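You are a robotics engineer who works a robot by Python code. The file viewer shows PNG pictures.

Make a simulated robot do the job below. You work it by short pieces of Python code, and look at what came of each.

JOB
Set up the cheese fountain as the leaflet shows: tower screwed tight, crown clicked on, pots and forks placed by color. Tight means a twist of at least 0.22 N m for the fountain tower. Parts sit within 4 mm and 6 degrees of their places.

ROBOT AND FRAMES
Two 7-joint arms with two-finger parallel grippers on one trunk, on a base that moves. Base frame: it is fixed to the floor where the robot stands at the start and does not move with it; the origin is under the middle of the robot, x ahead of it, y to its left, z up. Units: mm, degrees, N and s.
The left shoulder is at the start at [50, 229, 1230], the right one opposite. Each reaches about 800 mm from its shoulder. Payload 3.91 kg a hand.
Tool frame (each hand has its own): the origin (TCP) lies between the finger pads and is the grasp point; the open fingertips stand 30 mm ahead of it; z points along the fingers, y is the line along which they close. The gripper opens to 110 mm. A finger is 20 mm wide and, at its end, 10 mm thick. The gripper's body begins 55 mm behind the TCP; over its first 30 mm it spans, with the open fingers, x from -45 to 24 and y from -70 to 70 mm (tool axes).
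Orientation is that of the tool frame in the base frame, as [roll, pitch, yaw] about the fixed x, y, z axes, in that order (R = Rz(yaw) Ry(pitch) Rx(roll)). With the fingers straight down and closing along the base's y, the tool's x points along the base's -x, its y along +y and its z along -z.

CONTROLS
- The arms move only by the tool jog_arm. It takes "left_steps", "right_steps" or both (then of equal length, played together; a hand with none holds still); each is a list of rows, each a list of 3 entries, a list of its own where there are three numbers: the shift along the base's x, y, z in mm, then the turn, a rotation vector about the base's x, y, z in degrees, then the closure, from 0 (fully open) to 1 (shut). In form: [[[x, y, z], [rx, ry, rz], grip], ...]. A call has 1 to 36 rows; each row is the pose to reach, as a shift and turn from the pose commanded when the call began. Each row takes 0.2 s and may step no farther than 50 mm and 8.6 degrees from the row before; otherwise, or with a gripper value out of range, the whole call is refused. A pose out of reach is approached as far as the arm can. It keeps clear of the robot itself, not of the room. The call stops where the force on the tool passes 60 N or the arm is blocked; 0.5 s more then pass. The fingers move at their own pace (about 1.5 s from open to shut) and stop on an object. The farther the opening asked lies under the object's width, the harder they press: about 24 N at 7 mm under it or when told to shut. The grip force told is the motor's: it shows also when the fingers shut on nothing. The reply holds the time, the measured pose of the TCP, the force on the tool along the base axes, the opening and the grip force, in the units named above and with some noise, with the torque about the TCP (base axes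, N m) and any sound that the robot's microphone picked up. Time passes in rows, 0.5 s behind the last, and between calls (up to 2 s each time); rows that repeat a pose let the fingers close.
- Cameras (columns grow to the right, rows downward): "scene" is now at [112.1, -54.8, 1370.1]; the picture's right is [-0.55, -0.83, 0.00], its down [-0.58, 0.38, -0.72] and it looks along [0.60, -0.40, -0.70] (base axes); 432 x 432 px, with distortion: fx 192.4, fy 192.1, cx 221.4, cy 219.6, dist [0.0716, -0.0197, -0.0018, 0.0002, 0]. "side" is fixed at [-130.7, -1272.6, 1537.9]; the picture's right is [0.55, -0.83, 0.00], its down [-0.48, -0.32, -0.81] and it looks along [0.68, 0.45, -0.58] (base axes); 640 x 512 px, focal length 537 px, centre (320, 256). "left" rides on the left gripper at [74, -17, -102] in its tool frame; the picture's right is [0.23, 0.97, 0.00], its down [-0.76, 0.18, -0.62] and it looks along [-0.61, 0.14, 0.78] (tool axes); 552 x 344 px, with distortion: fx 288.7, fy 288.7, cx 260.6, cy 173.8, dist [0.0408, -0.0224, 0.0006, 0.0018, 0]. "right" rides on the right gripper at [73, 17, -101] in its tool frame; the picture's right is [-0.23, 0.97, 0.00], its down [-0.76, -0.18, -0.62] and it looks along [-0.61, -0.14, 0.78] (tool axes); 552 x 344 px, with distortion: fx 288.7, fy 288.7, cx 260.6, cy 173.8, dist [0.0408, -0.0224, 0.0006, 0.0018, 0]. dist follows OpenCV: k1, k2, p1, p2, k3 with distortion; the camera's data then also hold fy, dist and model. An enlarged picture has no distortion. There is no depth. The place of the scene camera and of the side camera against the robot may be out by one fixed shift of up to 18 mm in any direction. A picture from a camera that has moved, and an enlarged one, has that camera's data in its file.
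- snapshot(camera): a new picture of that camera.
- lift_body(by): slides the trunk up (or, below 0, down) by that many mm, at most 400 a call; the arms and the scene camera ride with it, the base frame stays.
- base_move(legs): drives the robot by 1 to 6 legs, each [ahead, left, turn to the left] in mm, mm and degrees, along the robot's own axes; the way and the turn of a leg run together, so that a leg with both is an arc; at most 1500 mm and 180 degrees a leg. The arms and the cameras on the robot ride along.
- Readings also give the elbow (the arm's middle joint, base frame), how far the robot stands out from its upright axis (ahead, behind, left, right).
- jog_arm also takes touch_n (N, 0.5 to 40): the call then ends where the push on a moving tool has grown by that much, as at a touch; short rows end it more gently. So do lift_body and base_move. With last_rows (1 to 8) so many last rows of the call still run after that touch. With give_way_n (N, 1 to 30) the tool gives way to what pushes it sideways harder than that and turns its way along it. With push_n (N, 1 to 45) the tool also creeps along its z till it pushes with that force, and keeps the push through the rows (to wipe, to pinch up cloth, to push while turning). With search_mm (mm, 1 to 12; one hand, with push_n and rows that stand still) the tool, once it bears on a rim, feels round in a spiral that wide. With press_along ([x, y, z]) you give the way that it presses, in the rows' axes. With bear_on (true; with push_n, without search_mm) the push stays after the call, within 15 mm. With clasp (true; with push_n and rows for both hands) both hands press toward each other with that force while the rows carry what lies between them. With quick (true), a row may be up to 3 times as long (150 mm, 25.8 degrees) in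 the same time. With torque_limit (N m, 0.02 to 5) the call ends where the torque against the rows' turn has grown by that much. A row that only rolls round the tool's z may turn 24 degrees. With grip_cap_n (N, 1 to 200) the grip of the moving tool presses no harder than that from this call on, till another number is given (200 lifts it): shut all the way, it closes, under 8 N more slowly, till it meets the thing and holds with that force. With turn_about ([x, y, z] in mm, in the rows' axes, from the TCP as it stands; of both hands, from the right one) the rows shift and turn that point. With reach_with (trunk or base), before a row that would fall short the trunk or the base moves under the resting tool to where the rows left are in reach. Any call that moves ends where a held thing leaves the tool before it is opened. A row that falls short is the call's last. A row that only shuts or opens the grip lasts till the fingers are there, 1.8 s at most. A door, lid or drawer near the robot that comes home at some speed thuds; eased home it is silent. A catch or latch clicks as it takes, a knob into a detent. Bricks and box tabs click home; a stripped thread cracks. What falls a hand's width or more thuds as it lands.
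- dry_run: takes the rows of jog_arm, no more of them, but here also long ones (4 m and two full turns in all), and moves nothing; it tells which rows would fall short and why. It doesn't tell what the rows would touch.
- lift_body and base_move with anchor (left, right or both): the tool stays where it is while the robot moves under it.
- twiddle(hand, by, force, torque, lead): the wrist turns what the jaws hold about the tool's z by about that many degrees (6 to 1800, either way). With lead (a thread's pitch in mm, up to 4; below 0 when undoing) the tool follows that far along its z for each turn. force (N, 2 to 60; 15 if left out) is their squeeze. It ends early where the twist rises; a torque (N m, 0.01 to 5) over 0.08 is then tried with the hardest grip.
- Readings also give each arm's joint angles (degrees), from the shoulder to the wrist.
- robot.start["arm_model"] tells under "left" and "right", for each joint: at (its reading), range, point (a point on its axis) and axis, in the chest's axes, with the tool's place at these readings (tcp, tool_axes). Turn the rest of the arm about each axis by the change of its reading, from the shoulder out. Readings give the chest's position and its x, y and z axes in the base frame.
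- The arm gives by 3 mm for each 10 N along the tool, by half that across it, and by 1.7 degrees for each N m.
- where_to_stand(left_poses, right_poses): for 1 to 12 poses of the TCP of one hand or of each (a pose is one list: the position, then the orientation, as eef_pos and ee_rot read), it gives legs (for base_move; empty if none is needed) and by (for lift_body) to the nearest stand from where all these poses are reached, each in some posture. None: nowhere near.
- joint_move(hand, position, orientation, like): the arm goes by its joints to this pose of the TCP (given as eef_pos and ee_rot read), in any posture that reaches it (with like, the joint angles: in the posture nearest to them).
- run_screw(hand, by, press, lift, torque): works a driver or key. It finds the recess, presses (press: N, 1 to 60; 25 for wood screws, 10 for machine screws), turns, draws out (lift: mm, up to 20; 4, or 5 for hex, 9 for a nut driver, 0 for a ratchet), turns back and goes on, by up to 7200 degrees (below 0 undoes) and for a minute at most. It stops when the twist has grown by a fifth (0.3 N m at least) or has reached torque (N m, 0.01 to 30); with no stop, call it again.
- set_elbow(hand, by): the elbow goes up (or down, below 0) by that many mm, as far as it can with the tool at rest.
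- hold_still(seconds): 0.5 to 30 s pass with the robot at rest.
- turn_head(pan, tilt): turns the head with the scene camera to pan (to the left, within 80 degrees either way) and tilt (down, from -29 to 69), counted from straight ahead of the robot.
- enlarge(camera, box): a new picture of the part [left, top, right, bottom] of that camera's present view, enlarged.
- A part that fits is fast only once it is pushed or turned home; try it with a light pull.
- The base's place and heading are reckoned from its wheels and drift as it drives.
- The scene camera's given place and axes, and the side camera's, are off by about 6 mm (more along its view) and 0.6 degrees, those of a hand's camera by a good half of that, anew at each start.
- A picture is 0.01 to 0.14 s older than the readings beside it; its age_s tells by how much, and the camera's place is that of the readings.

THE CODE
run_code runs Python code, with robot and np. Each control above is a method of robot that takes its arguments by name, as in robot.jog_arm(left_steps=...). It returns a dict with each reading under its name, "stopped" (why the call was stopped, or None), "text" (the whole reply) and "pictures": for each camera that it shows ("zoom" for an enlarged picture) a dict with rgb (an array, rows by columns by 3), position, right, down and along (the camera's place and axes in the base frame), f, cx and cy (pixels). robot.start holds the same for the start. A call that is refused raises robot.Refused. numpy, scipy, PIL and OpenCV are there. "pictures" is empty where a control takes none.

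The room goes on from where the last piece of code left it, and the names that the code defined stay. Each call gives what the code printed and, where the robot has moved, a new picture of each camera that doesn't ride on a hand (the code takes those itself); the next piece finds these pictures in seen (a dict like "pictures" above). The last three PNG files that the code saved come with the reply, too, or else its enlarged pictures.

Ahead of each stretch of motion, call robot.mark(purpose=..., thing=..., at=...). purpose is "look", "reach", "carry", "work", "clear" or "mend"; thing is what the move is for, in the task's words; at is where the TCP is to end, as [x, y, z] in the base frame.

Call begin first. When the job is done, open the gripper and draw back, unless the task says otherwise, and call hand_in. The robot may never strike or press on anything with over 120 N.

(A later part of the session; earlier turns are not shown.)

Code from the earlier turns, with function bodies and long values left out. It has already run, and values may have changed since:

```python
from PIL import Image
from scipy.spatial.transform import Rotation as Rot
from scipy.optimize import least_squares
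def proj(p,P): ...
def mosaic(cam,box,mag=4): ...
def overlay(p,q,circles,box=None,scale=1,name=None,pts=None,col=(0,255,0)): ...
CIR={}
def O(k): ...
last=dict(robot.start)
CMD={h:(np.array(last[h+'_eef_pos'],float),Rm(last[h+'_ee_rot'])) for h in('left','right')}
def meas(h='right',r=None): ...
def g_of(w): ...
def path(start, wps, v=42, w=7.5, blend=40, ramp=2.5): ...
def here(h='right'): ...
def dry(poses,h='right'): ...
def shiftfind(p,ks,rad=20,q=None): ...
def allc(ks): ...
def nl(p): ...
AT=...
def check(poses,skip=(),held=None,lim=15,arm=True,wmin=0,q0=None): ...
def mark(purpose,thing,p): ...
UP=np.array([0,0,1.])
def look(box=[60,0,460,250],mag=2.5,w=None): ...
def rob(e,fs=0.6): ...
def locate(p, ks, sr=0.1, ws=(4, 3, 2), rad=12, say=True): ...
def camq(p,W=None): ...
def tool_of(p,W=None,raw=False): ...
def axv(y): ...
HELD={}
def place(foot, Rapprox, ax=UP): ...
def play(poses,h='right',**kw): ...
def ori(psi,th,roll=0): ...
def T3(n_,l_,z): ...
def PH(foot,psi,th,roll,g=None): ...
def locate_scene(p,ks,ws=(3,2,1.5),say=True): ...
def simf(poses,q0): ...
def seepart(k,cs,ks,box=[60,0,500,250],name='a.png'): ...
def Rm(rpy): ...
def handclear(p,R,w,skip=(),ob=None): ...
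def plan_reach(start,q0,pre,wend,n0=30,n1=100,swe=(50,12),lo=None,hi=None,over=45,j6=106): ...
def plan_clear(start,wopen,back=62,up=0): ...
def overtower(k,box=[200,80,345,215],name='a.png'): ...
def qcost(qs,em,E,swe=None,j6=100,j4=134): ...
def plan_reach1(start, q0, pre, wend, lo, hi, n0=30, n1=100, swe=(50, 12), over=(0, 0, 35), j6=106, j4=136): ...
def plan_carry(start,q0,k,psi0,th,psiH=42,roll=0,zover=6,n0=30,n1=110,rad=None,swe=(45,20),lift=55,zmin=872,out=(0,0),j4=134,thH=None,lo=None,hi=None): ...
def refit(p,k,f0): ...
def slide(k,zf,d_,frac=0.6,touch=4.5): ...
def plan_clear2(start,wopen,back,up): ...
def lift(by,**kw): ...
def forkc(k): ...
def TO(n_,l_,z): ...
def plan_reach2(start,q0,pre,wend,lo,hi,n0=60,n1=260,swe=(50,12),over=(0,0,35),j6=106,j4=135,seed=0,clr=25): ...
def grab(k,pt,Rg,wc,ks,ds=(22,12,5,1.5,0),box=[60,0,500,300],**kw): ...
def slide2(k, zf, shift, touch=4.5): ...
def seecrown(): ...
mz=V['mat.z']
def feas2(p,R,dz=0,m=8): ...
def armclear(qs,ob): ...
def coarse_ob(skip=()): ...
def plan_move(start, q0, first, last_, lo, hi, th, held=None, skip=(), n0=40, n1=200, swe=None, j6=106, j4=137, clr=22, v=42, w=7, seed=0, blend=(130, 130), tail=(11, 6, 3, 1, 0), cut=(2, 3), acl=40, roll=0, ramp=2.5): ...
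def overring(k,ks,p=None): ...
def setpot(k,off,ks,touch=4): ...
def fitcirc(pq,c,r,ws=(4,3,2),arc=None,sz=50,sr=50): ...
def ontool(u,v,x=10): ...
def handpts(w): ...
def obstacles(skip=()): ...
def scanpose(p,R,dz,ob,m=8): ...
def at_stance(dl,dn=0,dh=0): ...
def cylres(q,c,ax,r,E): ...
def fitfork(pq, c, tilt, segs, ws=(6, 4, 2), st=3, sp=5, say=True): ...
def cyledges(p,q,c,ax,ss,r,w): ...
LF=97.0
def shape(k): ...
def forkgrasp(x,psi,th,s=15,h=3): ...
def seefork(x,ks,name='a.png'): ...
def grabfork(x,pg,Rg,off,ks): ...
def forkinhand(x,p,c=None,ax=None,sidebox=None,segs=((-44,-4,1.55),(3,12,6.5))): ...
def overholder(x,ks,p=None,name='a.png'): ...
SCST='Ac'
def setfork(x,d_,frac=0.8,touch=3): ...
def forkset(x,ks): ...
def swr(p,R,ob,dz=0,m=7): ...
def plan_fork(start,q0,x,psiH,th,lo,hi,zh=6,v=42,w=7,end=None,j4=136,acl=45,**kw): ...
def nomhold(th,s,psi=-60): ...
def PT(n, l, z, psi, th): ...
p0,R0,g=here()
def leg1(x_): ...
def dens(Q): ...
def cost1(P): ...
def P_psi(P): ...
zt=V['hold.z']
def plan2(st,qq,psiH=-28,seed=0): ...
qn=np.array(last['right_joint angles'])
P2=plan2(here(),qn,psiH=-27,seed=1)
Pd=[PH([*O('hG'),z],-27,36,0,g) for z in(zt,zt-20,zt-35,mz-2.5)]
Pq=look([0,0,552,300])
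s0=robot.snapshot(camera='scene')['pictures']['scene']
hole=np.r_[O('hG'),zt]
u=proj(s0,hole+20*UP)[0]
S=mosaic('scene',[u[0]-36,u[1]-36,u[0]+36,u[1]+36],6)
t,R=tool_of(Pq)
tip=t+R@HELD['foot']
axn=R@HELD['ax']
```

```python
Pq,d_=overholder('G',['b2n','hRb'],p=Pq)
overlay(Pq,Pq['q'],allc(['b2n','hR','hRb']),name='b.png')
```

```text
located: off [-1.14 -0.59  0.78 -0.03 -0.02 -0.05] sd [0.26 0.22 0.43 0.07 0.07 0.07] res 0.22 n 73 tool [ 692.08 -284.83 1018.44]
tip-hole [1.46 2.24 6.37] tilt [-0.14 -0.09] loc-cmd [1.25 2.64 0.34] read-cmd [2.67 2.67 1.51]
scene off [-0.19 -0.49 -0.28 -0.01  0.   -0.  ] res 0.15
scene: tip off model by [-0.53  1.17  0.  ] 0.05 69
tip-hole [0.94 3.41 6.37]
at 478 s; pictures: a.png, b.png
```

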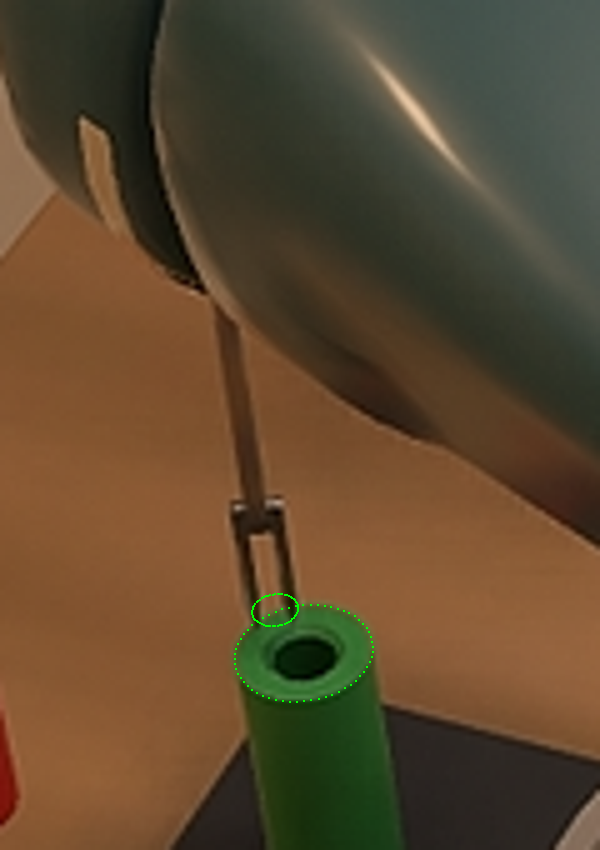

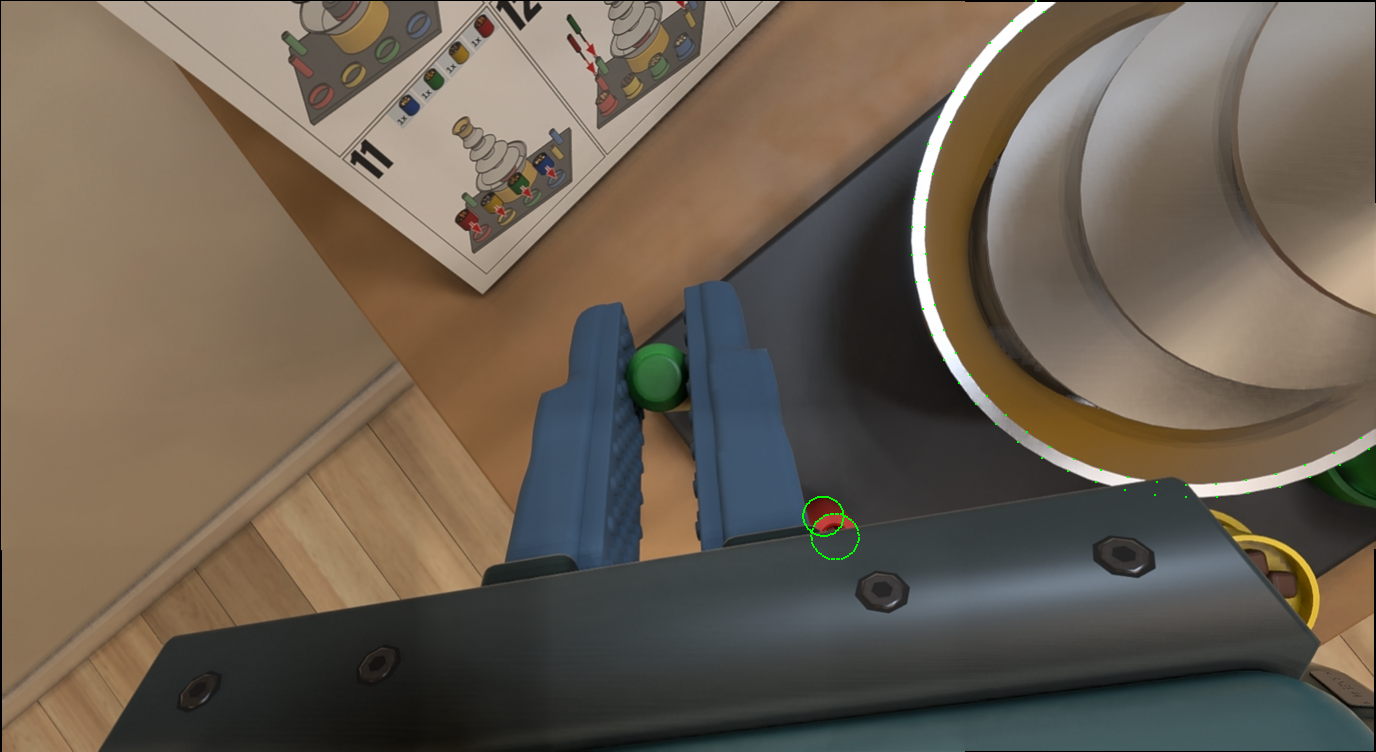

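```python
Rc=CMD['right'][1]; Pd=[(*place([*(O('hG')-0.85*d_[:2]),z],Rc),g) for z in(zt,zt-20,zt-35,mz-2.5)]
qs,em,E=simf(Pd,np.array(last['right_joint angles'])); ac=armclear(qs,coarse_ob()); print(ac,qs.round(0),em)
if ac>35:
    setfork('G',d_,frac=0.85); Pq=forkset('G',['b2n','hRb'])
```

```text
50.475221322544044 [[  59.   -0.  -27.   44.  -13. -104.  -88.]
 [  59.   -1.  -27.   42.  -14. -101.  -87.]
 [  58.   -1.  -28.   39.  -14.  -98.  -86.]
 [  58.   -2.  -28.   36.  -14.  -96.  -84.]] 0.21120175136792588
t 482.0 stop: stopped in row 11 (right hand): the force on the tool changed by as much as was asked; the commanded pose now lies on the row's line, as far along as the tool got | eef_pos=[691.7, -286.7, 965.9] ee_rot=[179.8, -36.2, -36.2] wrist_force=[0.4, -0.8, 1.2] ft_torque=[-0.02, -0.03, 0.01] width=11.6 grip_force=17.1 joint angles=[59.4, -2.4, -27.6, 34.3, -13.7, -95.5, -84.3] elbow=[449.6, -481.7, 1131.7] chest z 1274.3 
  off by [1.67 3.66 6.12] 0.42
tip read [0.48 0.38 3.62]
tool [ 691.5  -288.74  964.51] minus cmd [ 1.46  1.62 -1.39] [-0.11  0.16 -0.37]
located: off [-0.09  0.78 -0.45  0.   -0.   -0.  ] sd [0.25 0.38 1.24 0.08 0.08 0.08] res 0.19 n 35 tool [ 691.41 -287.95  964.06]
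tip seen [ 0.13 -0.81  1.78] loc-cmd [ 1.38  2.41 -1.84]
at 482 s; pictures: scene, side, a.png
```

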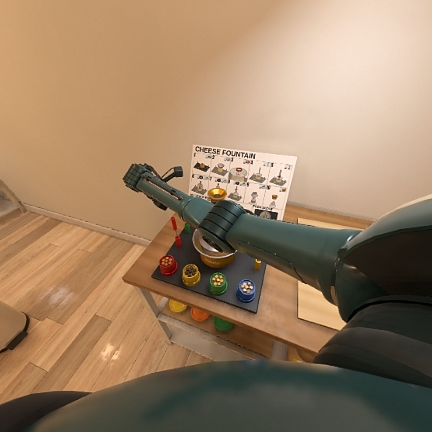

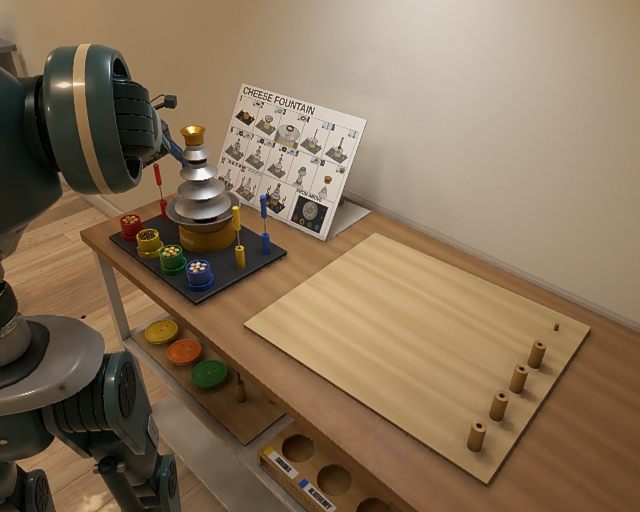

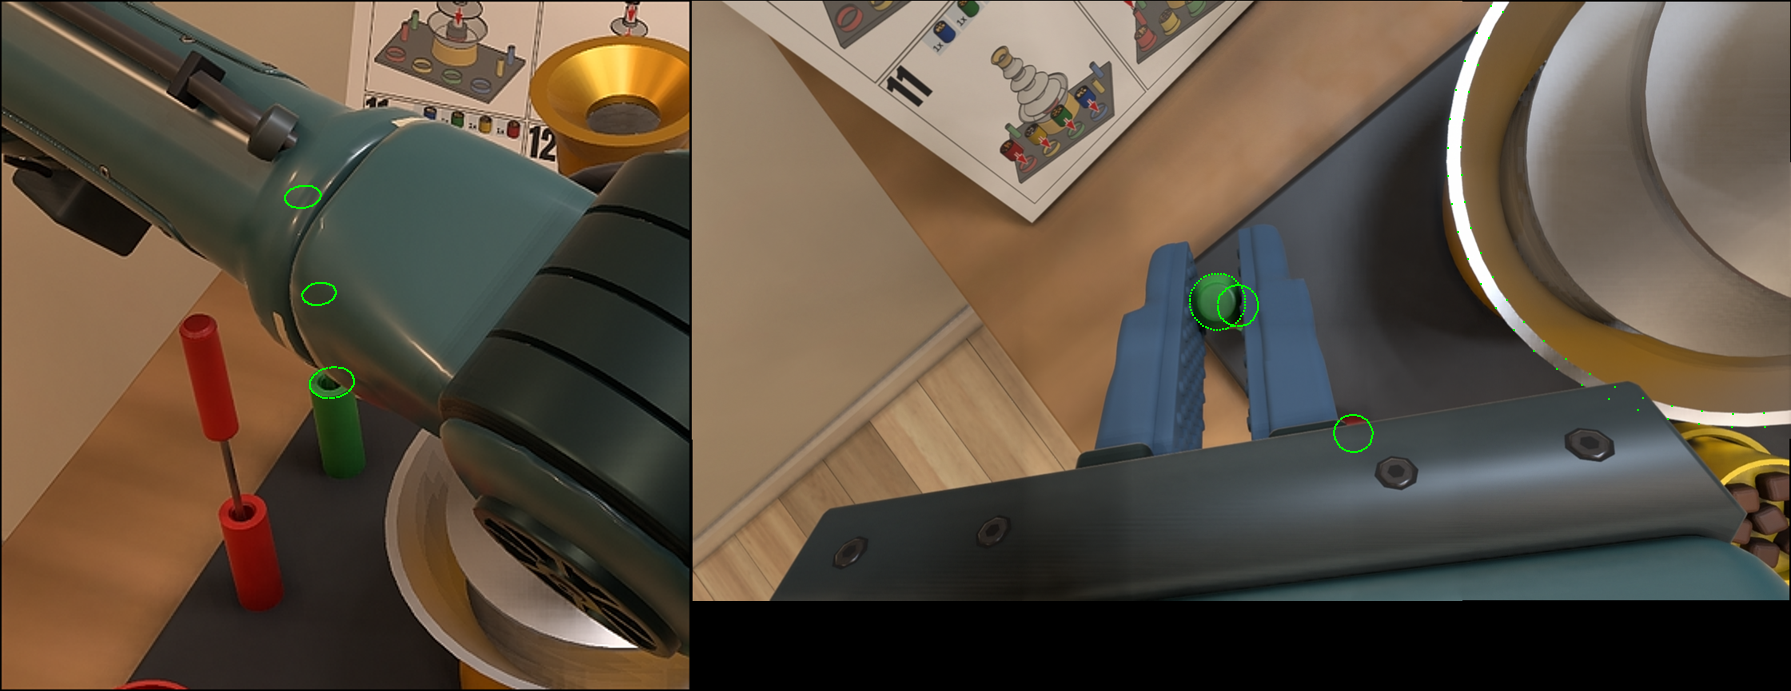

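```python
AT['fG']=np.r_[O('hG'),mz]
CMD['right']=(CMD['right'][0]+np.array([1.0,1.9,-1.0]),CMD['right'][1])
p0,R0,_=here(); print(nl(p0[:2]),p0[2])
go=g_of(36)
for end in((600,-150,1090,-5,42),(580,-170,1090,5,45),(570,-140,1080,5,45)):
    Pc=[(p0,R0,go)]+path((p0,R0,go),[(p0-70*R0[:,2],R0,go),(T3(*end[:3]),ori(*end[3:]),g_of(70))],v=32,w=6,blend=[35,0],ramp=2.5)
    print(end,len(Pc)); check(Pc,lim=30); qs,em,E=simf(Pc,np.array(last['right_joint angles'])); print('arm',armclear(qs,coarse_ob()),handclear(*Pc[-1][:2],70))
```

```text
[ 739.08 -167.86] 964.9
(600, -150, 1090, -5, 42) 10
clear: fing-fG 10.4@0.14, bump-fR 26.3@0.0
joints end [  45.  -16.  -22.   78.  -41. -114. -115.] min [  45.  -16.  -33.   36.  -41. -114. -115.] max [ 59.  -2. -22.  78. -14. -96. -85.] err 0.2
arm 52.152047018627556 [('crown', (112.9, 'fing')), ('fR', (113.2, 'fing'))]
(580, -170, 1090, 5, 45) 12
clear: fing-fG 10.4@0.04, bump-fR 26.3@0.0
joints end [  38.  -12.  -29.   91.  -40. -114. -123.] min [  38.  -12.  -33.   36.  -40. -114. -123.] max [ 59.  -2. -27.  91. -14. -96. -85.] err 0.1
arm 52.152047018627556 [('crown', (106.2, 'fing')), ('cap', (110.8, 'fing'))]
(570, -140, 1080, 5, 45) 12
clear: fing-fG 10.4@0.04, bump-fR 26.3@0.0
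joints end [  43.  -11.  -35.   83.  -31. -114. -114.] min [  43.  -11.  -36.   36.  -31. -114. -114.] max [ 60.  -2. -28.  83. -14. -96. -85.] err 0.1
arm 52.152047018627556 [('fR', (117.5, 'fing')), ('cap', (136.4, 'fing'))]
at 482 s; pictures: none, as the robot has not moved
```

```python
end=(575,-170,1050,12,52)
Pc=[(p0,R0,go)]+path((p0,R0,go),[(p0-60*R0[:,2],R0,go),(T3(*end[:3]),ori(*end[3:]),g_of(70))],v=32,w=6,blend=[30,0],ramp=2.5)
print(len(Pc)); check(Pc,lim=45); qs,em,E=simf(Pc,np.array(last['right_joint angles'])); print('arm',armclear(qs,coarse_ob()),handclear(*Pc[-1][:2],70)); t_=dry(Pc)
print([handclear(p,R,110*(1-g_))[0] for p,R,g_ in Pc])
```

```text
13
clear: fing-fG 10.4@0.13, bump-fR 26.3@0.0, fing-fR 29.3@0.39, rail-fR 32.3@0.0
joints end [  42.    5.  -50.   94.  -20. -113. -105.] min [  42.   -4.  -50.   36.  -20. -113. -105.] max [ 59.   5. -28.  94. -14. -96. -85.] err 0.1
arm 52.152047018627556 [('fR', (93.2, 'fing')), ('small', (104.4, 'fing'))]
13 rows: every row is in reach
[('fG', (10.4, 'fing')), ('fG', (10.4, 'fing')), ('fG', (10.4, 'fing')), ('fG', (25.6, 'fing')), ('fR', (30.3, 'fing')), ('fR', (30.1, 'fing')), ('fR', (35.2, 'fing')), ('fR', (44.2, 'fing')), ('fR', (55.9, 'fing')), ('fR', (69.0, 'fing')), ('fR', (82.1, 'fing')), ('fR', (90.4, 'fing')), ('fR', (93.2, 'fing'))]
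at 482 s; pictures: scene, side
```

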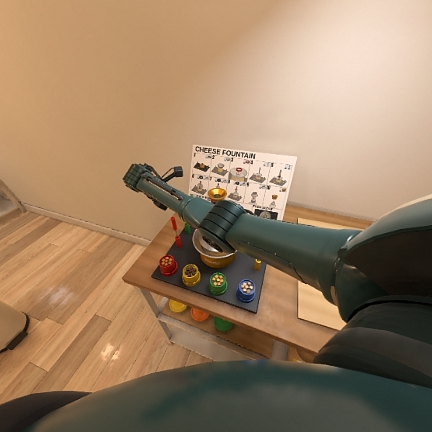

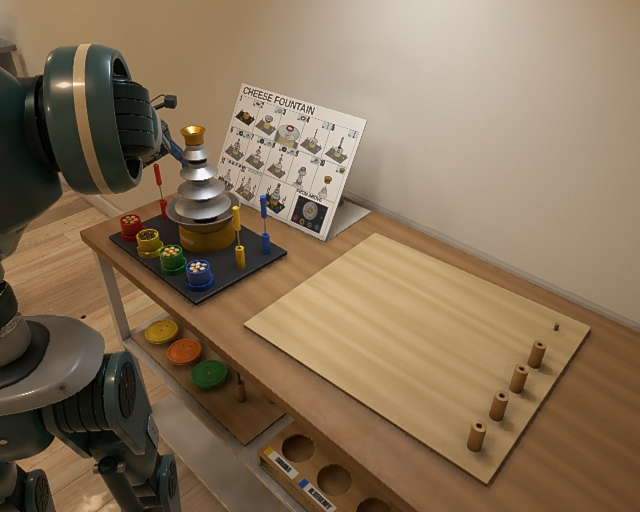

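```python
end=(572,-180,1050,26,54)
Pc=[(p0,R0,go)]+path((p0,R0,go),[(p0-62*R0[:,2],R0,go),(T3(*end[:3]),ori(*end[3:]),g_of(70))],v=34,w=7,blend=[30,0],ramp=2.5)
print(len(Pc)); check(Pc,lim=45); qs,em,E=simf(Pc,np.array(last['right_joint angles'])); cl=[handclear(p,R,110*(1-g_))[0] for p,R,g_ in Pc]; print(armclear(qs,coarse_ob()),cl)
if qs[:,5].min()>-112 and min(c[1][0] for c in cl[4:])>22:
    mark('clear','green fork',Pc[-1][0]); r=play(Pc)
    Pq=look([0,0,552,300]); Image.fromarray(Pq['rgb']).save('a.png')
    S=mosaic('side',[100,110,300,310],5); Image.fromarray(S['rgb']).save('b.png')
```

```text
14
clear: fing-fG 10.4@0.08, bump-fR 26.3@0.0, fing-fR 30.6@0.36, rail-fR 32.3@0.0
joints end [  38.   12.  -52.  105.  -16. -105. -112.] min [  38.   -4.  -52.   36.  -17. -110. -112.] max [ 59.  12. -28. 105. -14. -96. -85.] err 0.1
52.152047018627556 [('fG', (10.4, 'fing')), ('fG', (10.4, 'fing')), ('fG', (10.4, 'fing')), ('fG', (27.9, 'fing')), ('fR', (31.5, 'fing')), ('fR', (31.0, 'fing')), ('fR', (34.7, 'fing')), ('fR', (41.2, 'fing')), ('fR', (50.1, 'fing')), ('fR', (60.4, 'fing')), ('fR', (71.4, 'fing')), ('fR', (82.2, 'fing')), ('fR', (89.1, 'fing')), ('fR', (91.5, 'fing'))]
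t 485.5 stop: None | eef_pos=[524.3, -274.7, 1049.1] ee_rot=[-179.8, -54.0, 16.4] wrist_force=[0.2, 0.2, -0.1] ft_torque=[-0.02, -0.01, -0.05] width=69.7 grip_force=0.1 joint angles=[38.2, 12.0, -52.1, 105.5, -16.1, -105.9, -111.4] elbow=[447.7, -586.5, 1038.8] chest z 1274.3 
tool [ 524.68 -274.36 1049.86] minus cmd [ 0.58  0.09 -0.14] [ 0.13  0.04 -0.41]
at 485 s; pictures: scene, side, a.png, b.png
```

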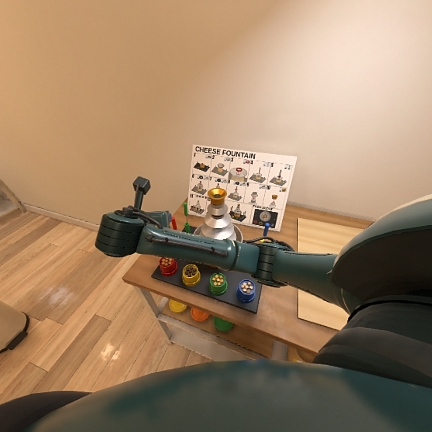

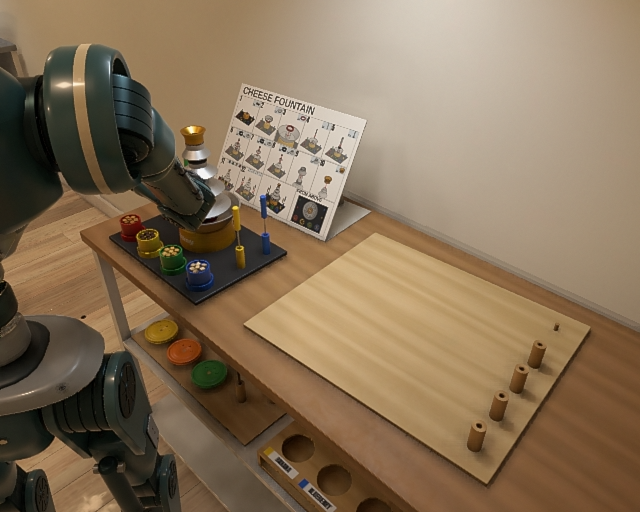

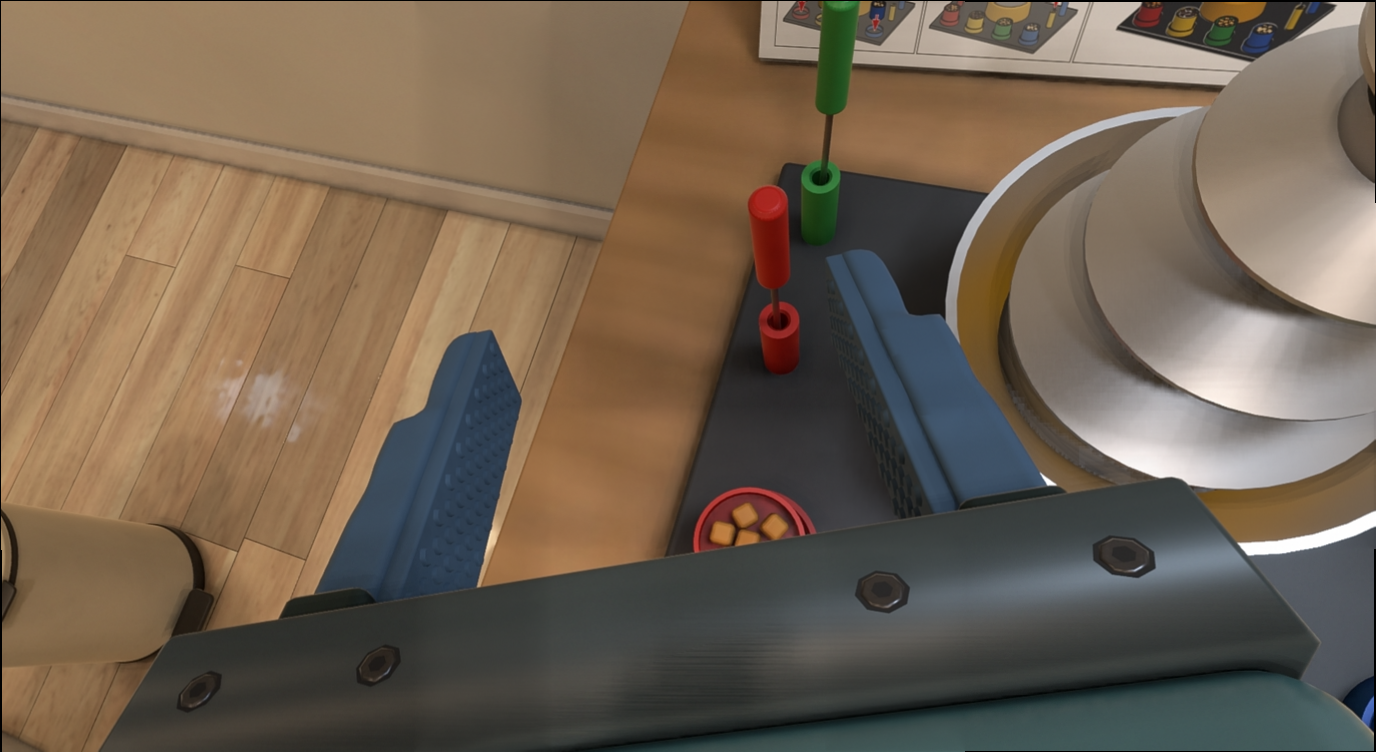

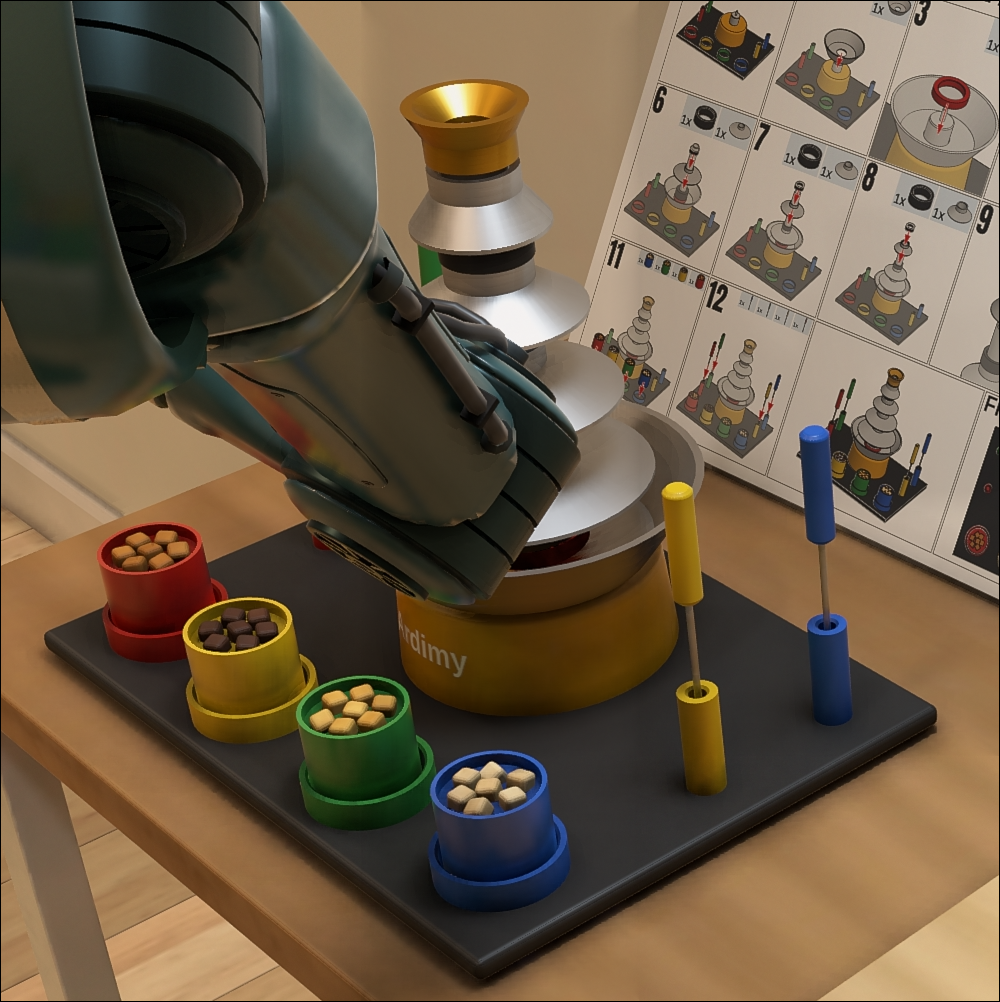

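```python
locate(Pq,['b2n','hR','hG','hRb','hGb'],0.1,rad=10)
Ss=mosaic('side',[100,110,300,310],5); Ss['st']='S0'; qS=camq(Ss)
cs=[]
for x_,pic,q_ in(('R',Pq,Pq['q']),('G',Pq,Pq['q']),('Y',Ss,qS),('B',Ss,qS)):
    c=np.r_[O('h'+x_),mz]; v=c-q_['position']; e=np.cross(UP,v); e/=np.linalg.norm(e)
    y=np.zeros(2)
    for w in(9,5,3):
        E=cyledges(pic,q_,c+y[0]*e,axv([0,0])+np.radians(y[1])*e,np.arange(102,140,1.0),6.5,w)
        y=least_squares(lambda y:np.r_[rob(cylres(q_,c+y[0]*e,UP+np.radians(y[1])*e,6.5,E),2),y[0]/0.7],y).x
    a=UP+np.radians(y[1])*e; print(x_,'foot, lean across the view',y.round(2))
    cs.append([(c+y[0]*e+s*a,6.5,a) for s in(LF,LF+49)])
A=overlay(Pq,Pq['q'],cs[0]+cs[1],box=[700,0,920,400],scale=2); B=overlay(Ss,qS,cs[2]+cs[3],box=[630,400,880,800],scale=2)
im=Image.new('RGB',(A.size[0]+B.size[0],800)); im.paste(A,(0,0)); im.paste(B,(A.size[0],0)); im.save('a.png')
Image.fromarray(mosaic('side',[210,80,370,245],6)['rgb']).save('b.png')
Image.fromarray(mosaic('scene',[145,175,285,320],6)['rgb']).save('c.png')
```

```text
located: off [-0.9  -0.95 -0.93 -0.06  0.06  0.01] sd [0.31 0.31 0.47 0.07 0.08 0.06] res 0.2 n 272 tool [ 523.78 -275.31 1048.93]
R foot, lean across the view [0.17 0.29]
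G foot, lean across the view [ 0.   -1.59]
Y foot, lean across the view [-0.02  0.03]
B foot, lean across the view [ 0.04 -0.16]
at 485 s; pictures: a.png, b.png, c.png
```

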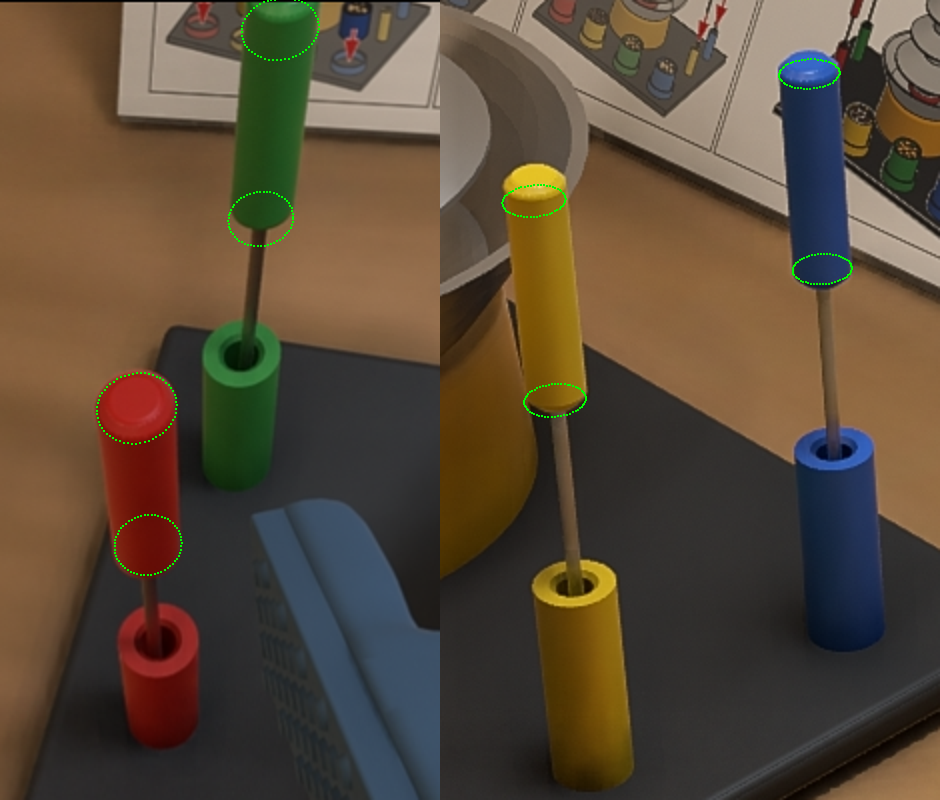

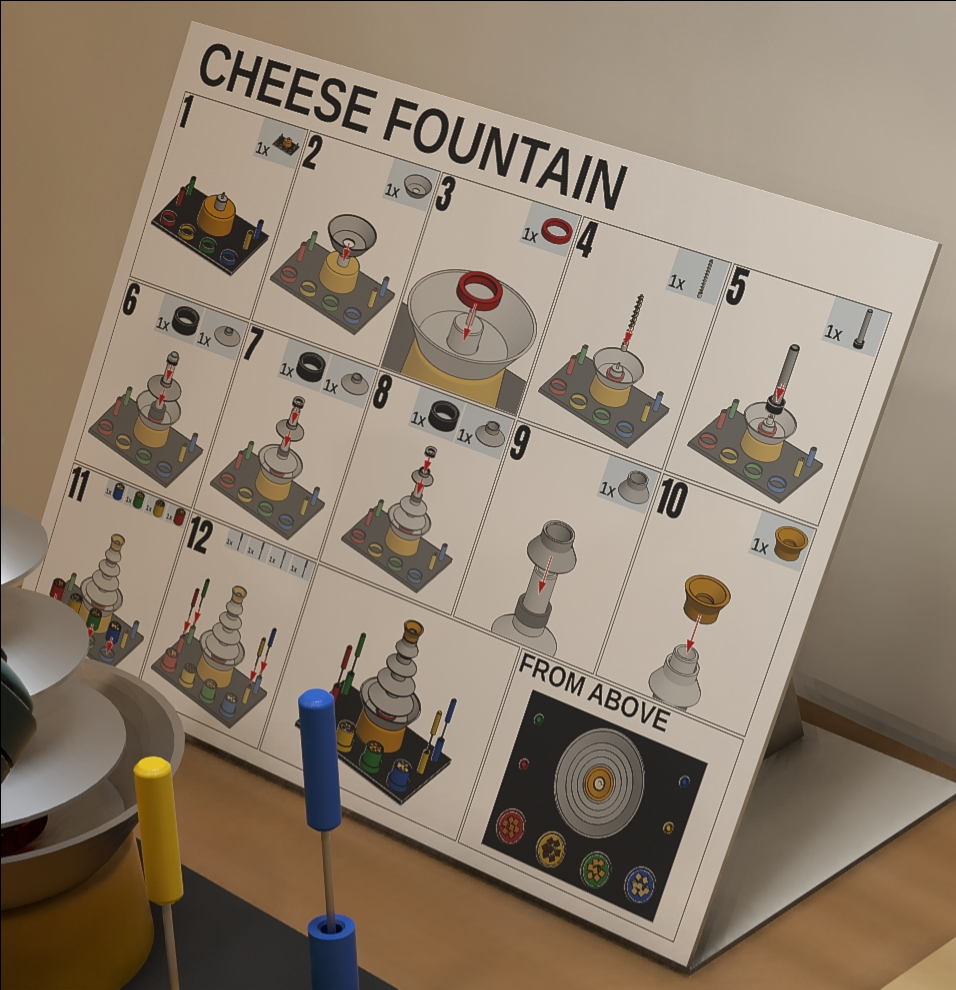

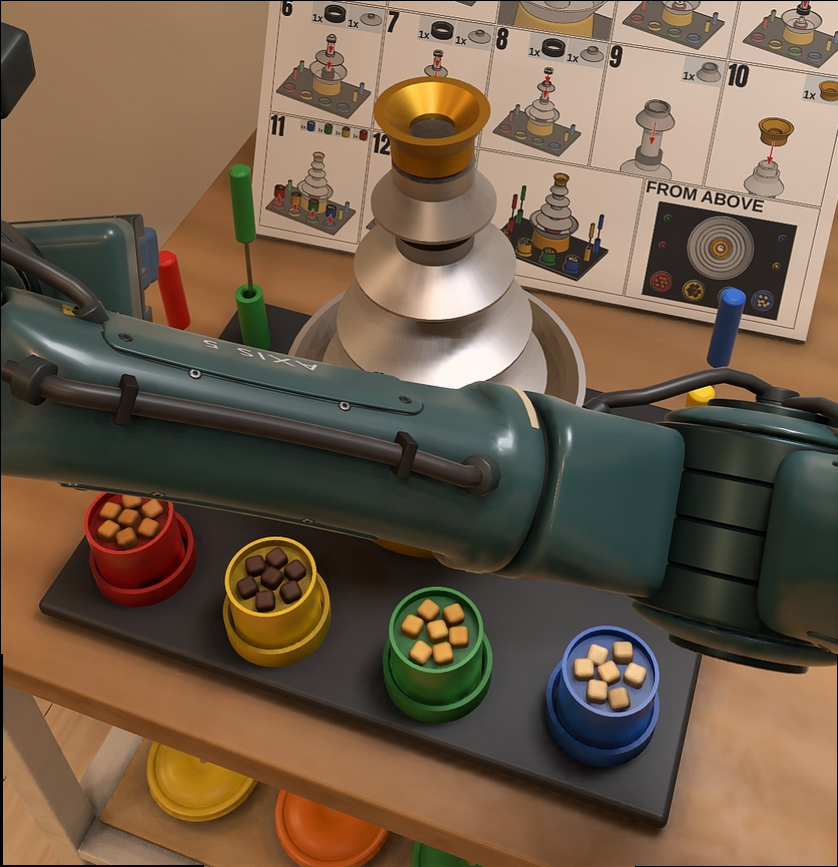

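```python
s0=robot.snapshot(camera='scene')['pictures']['scene']; s0['cam']='scene'; u=proj(s0,np.r_[O('hG'),905])[0]
S=mosaic('scene',[u[0]-36,u[1]-36,u[0]+36,u[1]+36],6); S['st']=SCST; locate_scene(S,['hG']); qC=S['q']
c=np.r_[O('hG'),mz]; y=np.zeros(4)
views=((Pq,Pq['q']),(S,qC))
for w in(9,5,3):
    cc,a=c+np.r_[y[:2],0],axv(y[2:])
    obs=[(q_,r_,cyledges(p_,q_,cc,a,np.arange(lo,hi,1.0),r_,min(w,0.9*r_*q_['f']/np.linalg.norm(cc-q_['position'])+(w-3)/2))) for p_,q_ in views for lo,hi,r_ in((104,138,6.5),(62,88,1.55))]
    obs=[o for o in obs if len(o[2])]
    y=least_squares(lambda y:np.r_[rob(np.concatenate([cylres(q_,c+np.r_[y[:2],0],axv(y[2:]),r_,E) for q_,r_,E in obs]),1.5),y[:2]/1.0],y).x
print('foot off, lean',y.round(2)); cc,a=c+np.r_[y[:2],0],axv(y[2:])
cs=[(cc+s*a,6.5,a) for s in(LF,LF+49)]
u=proj(qC,cc+100*a)[0]
A=overlay(Pq,Pq['q'],cs+allc(['hG']),box=[750,0,900,260],scale=3); B=overlay(S,qC,cs+allc(['hG']),box=[u[0]-60,u[1]-100,u[0]+60,u[1]+95],scale=4)
im=Image.new('RGB',(A.size[0]+B.size[0],780)); im.paste(A,(0,0)); im.paste(B,(A.size[0],0)); im.save('a.png')
```

```text
scene off [-0.2  -0.44 -0.25 -0.    0.   -0.  ] res 0.18
foot off, lean [-0.36  0.28  1.71  2.58]
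at 485 s; pictures: a.png
```

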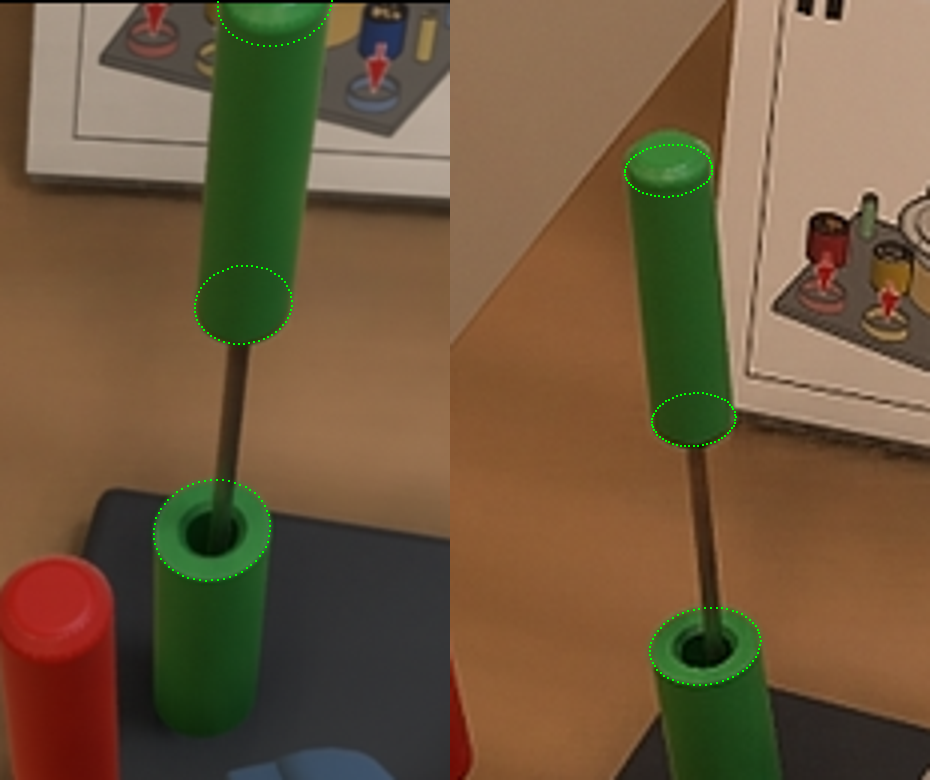

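```python
def leanfit(x_,views,segs):
    c=np.r_[O('h'+x_),mz]; y=np.zeros(4)
    for w in(9,5,3):
        cc,a=c+np.r_[y[:2],0],axv(y[2:])
        obs=[(q_,r_,cyledges(p_,q_,cc,a,np.arange(lo,hi,1.0),r_,min(w,0.9*r_*q_['f']/np.linalg.norm(cc-q_['position'])+(w-3)/2))) for (p_,q_),sg in zip(views,segs) for lo,hi,r_ in sg]
        obs=[o for o in obs if len(o[2])]
        y=least_squares(lambda y:np.r_[rob(np.concatenate([cylres(q_,c+np.r_[y[:2],0],axv(y[2:]),r_,E) for q_,r_,E in obs]),1.5),y[:2]/0.7],y).x
    print(x_,'foot off, lean',y.round(2)); cc,a=c+np.r_[y[:2],0],axv(y[2:]); return [(cc+s*a,6.5,a) for s in(LF,LF+49)]
Sw=mosaic('scene',[160,190,290,280],6); Sw['st']=SCST; locate_scene(Sw,['hG']); qW=Sw['q']
Ss=mosaic('side',[215,185,290,280],6); Ss['st']='S0'; locate_scene(Ss,['hY','hB']); qS=Ss['q']
full=((104,138,6.5),(62,88,1.55))
cR=leanfit('R',((Pq,Pq['q']),(Sw,qW)),(((104,138,6.5),),((112,138,6.5),)))
cB=leanfit('B',((Ss,qS),(Sw,qW)),(full,((104,138,6.5),)))
A=overlay(Sw,qW,cR+cB+[(np.r_[O('hY'),mz+LF+49],6.5)],scale=1.3); B=overlay(Ss,qS,cB+allc(['hY','hB'])+[(np.r_[O('hY'),mz+s],6.5) for s in(LF,LF+49)],scale=1.3)
im=Image.new('RGB',(A.size[0]+B.size[0],max(A.size[1],B.size[1]))); im.paste(A,(0,0)); im.paste(B,(A.size[0],0)); im.save('a.png')
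```

```text
scene off [-0.17 -0.51 -0.23 -0.    0.   -0.  ] res 0.21
scene off [ 0.07  0.09 -0.08 -0.   -0.    0.01] res 0.19
R foot off, lean [-0.05  0.23 -0.2  -0.43]
B foot off, lean [-0.06  0.04  0.24 -0.07]
at 485 s; pictures: a.png
```

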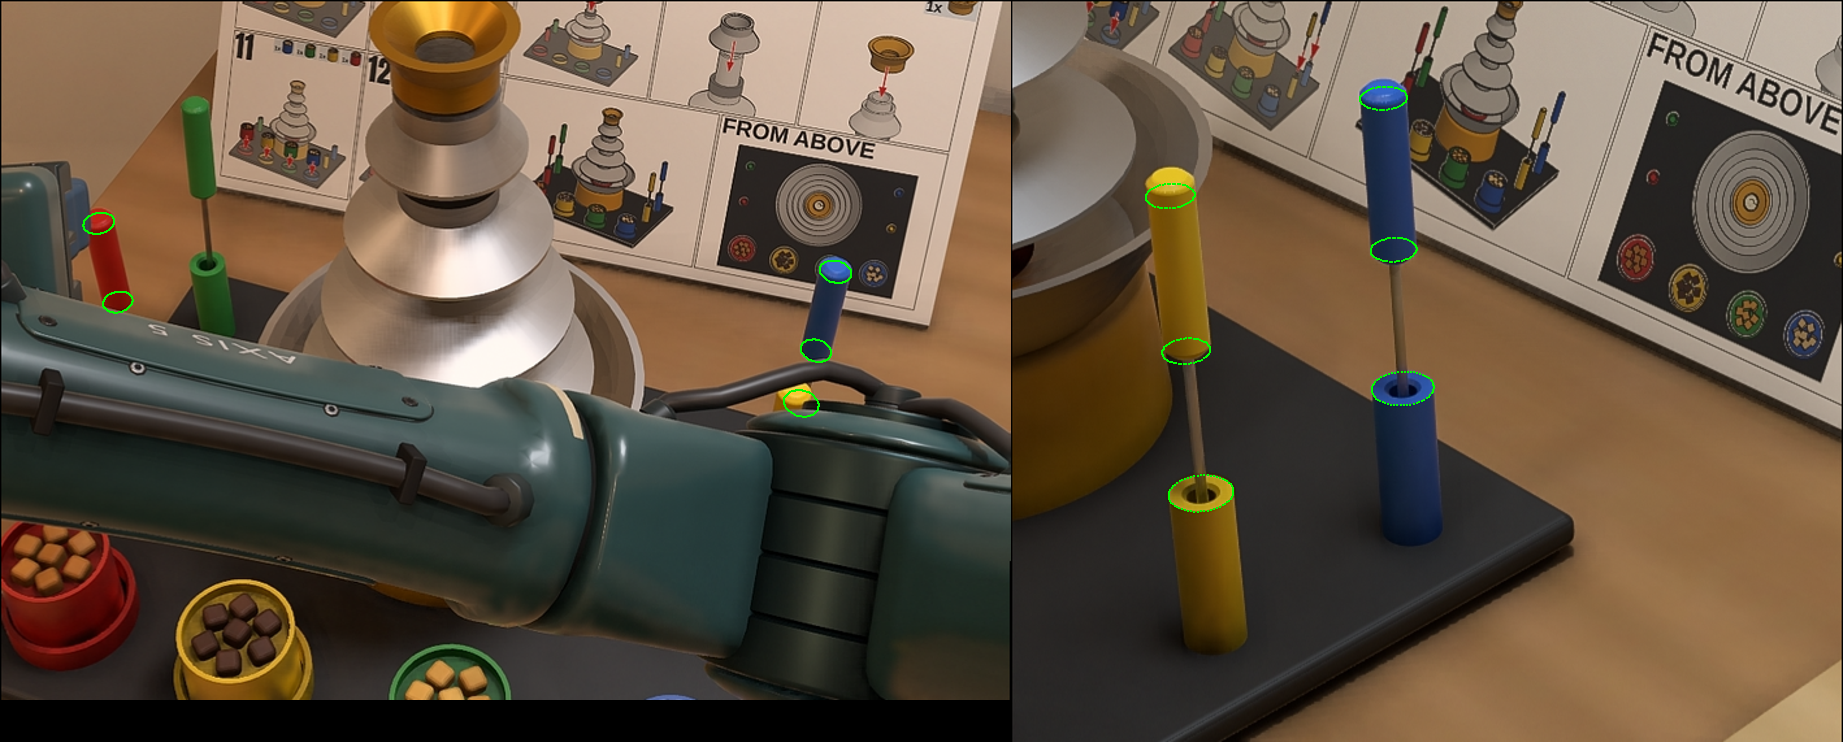

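```python
from scipy.optimize import brentq
c=np.r_[O('hY'),mz]; v=c-qS['position']; v[2]=0; v/=np.linalg.norm(v)
ims=[]
for d in(2,3):
    a=UP+np.radians(d)*v; u=proj(qS,c+100*a)[0]
    ims.append(overlay(Ss,qS,[(c+s*a,6.5,a) for s in(LF,LF+49)]+allc(['hY']),box=[u[0]-45,u[1]-150,u[0]+45,u[1]+130],scale=2.5))
im=Image.new('RGB',(sum(i.size[0] for i in ims),ims[0].size[1])); [im.paste(i,(j*ims[0].size[0],0)) for j,i in enumerate(ims)]; im.save('a.png')
A=np.array(robot.start['pictures']['side']['rgb']); B=np.array(robot.snapshot(camera='side')['pictures']['side']['rgb'])
Image.fromarray(np.hstack([A,B]).astype('uint8')).resize((1920,768)).save('b.png')
```

```text
at 485 s; pictures: a.png, b.png
```

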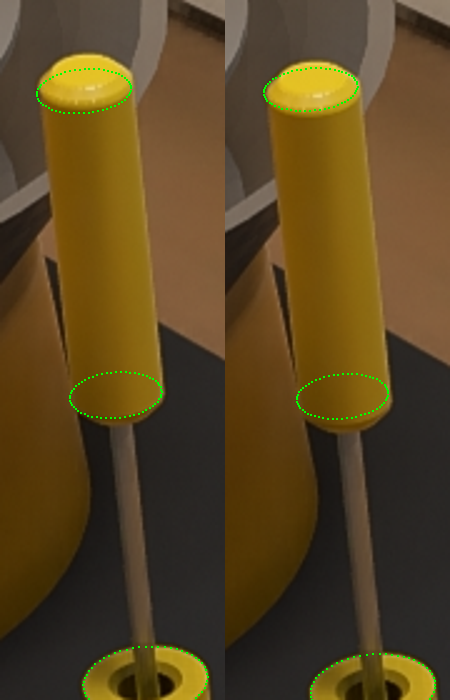

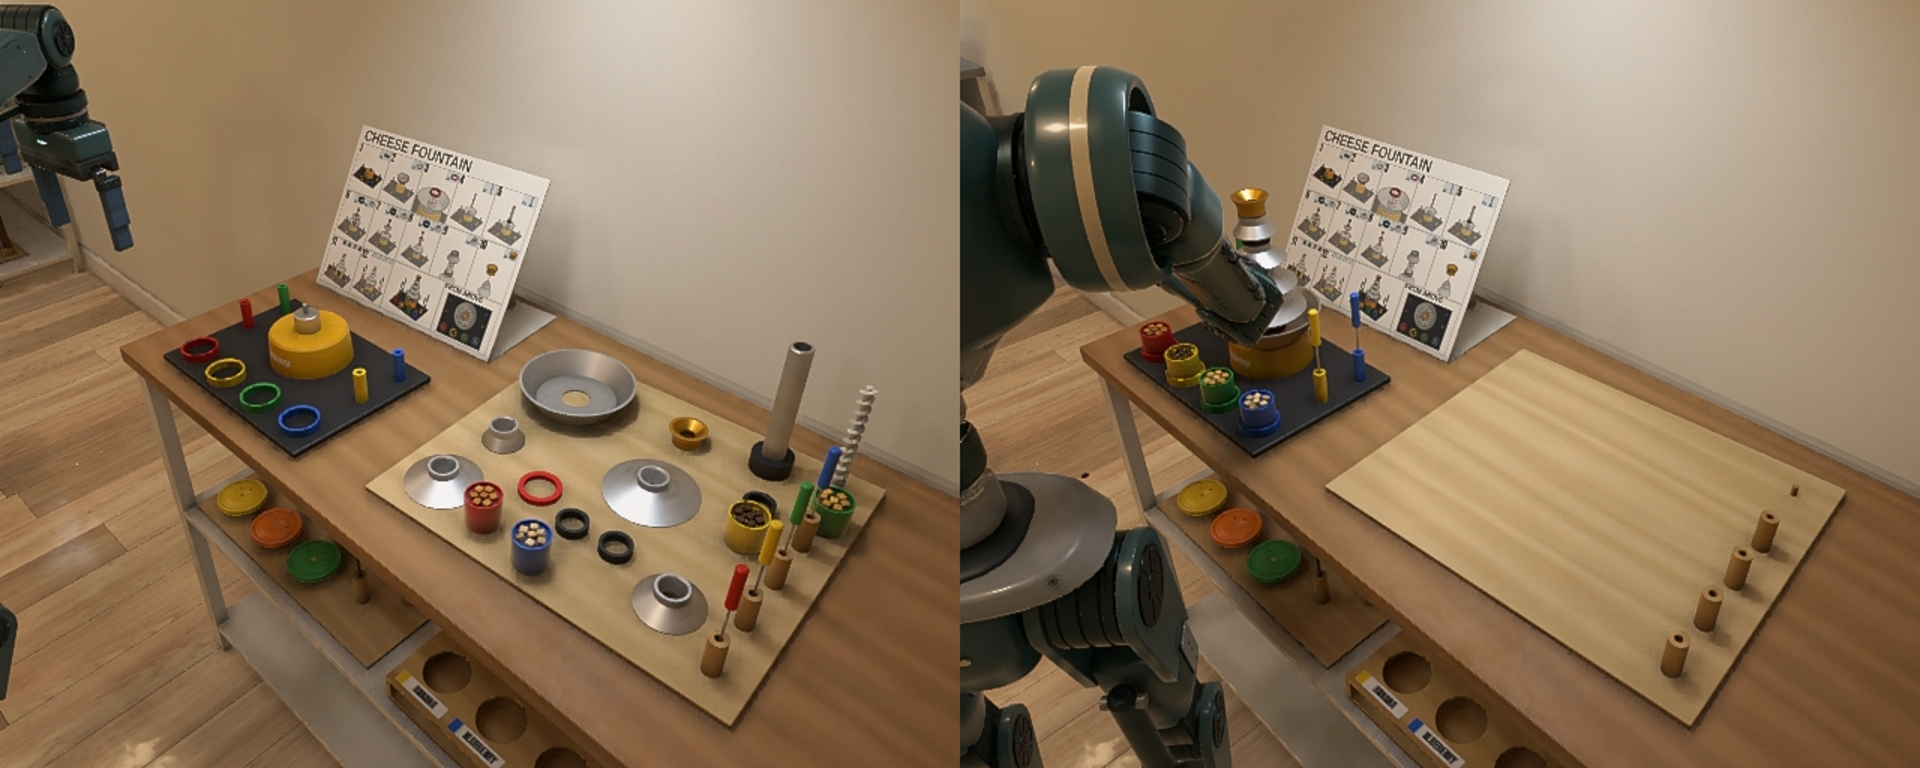

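Request:
hand_in()

```text
Handed in.
```

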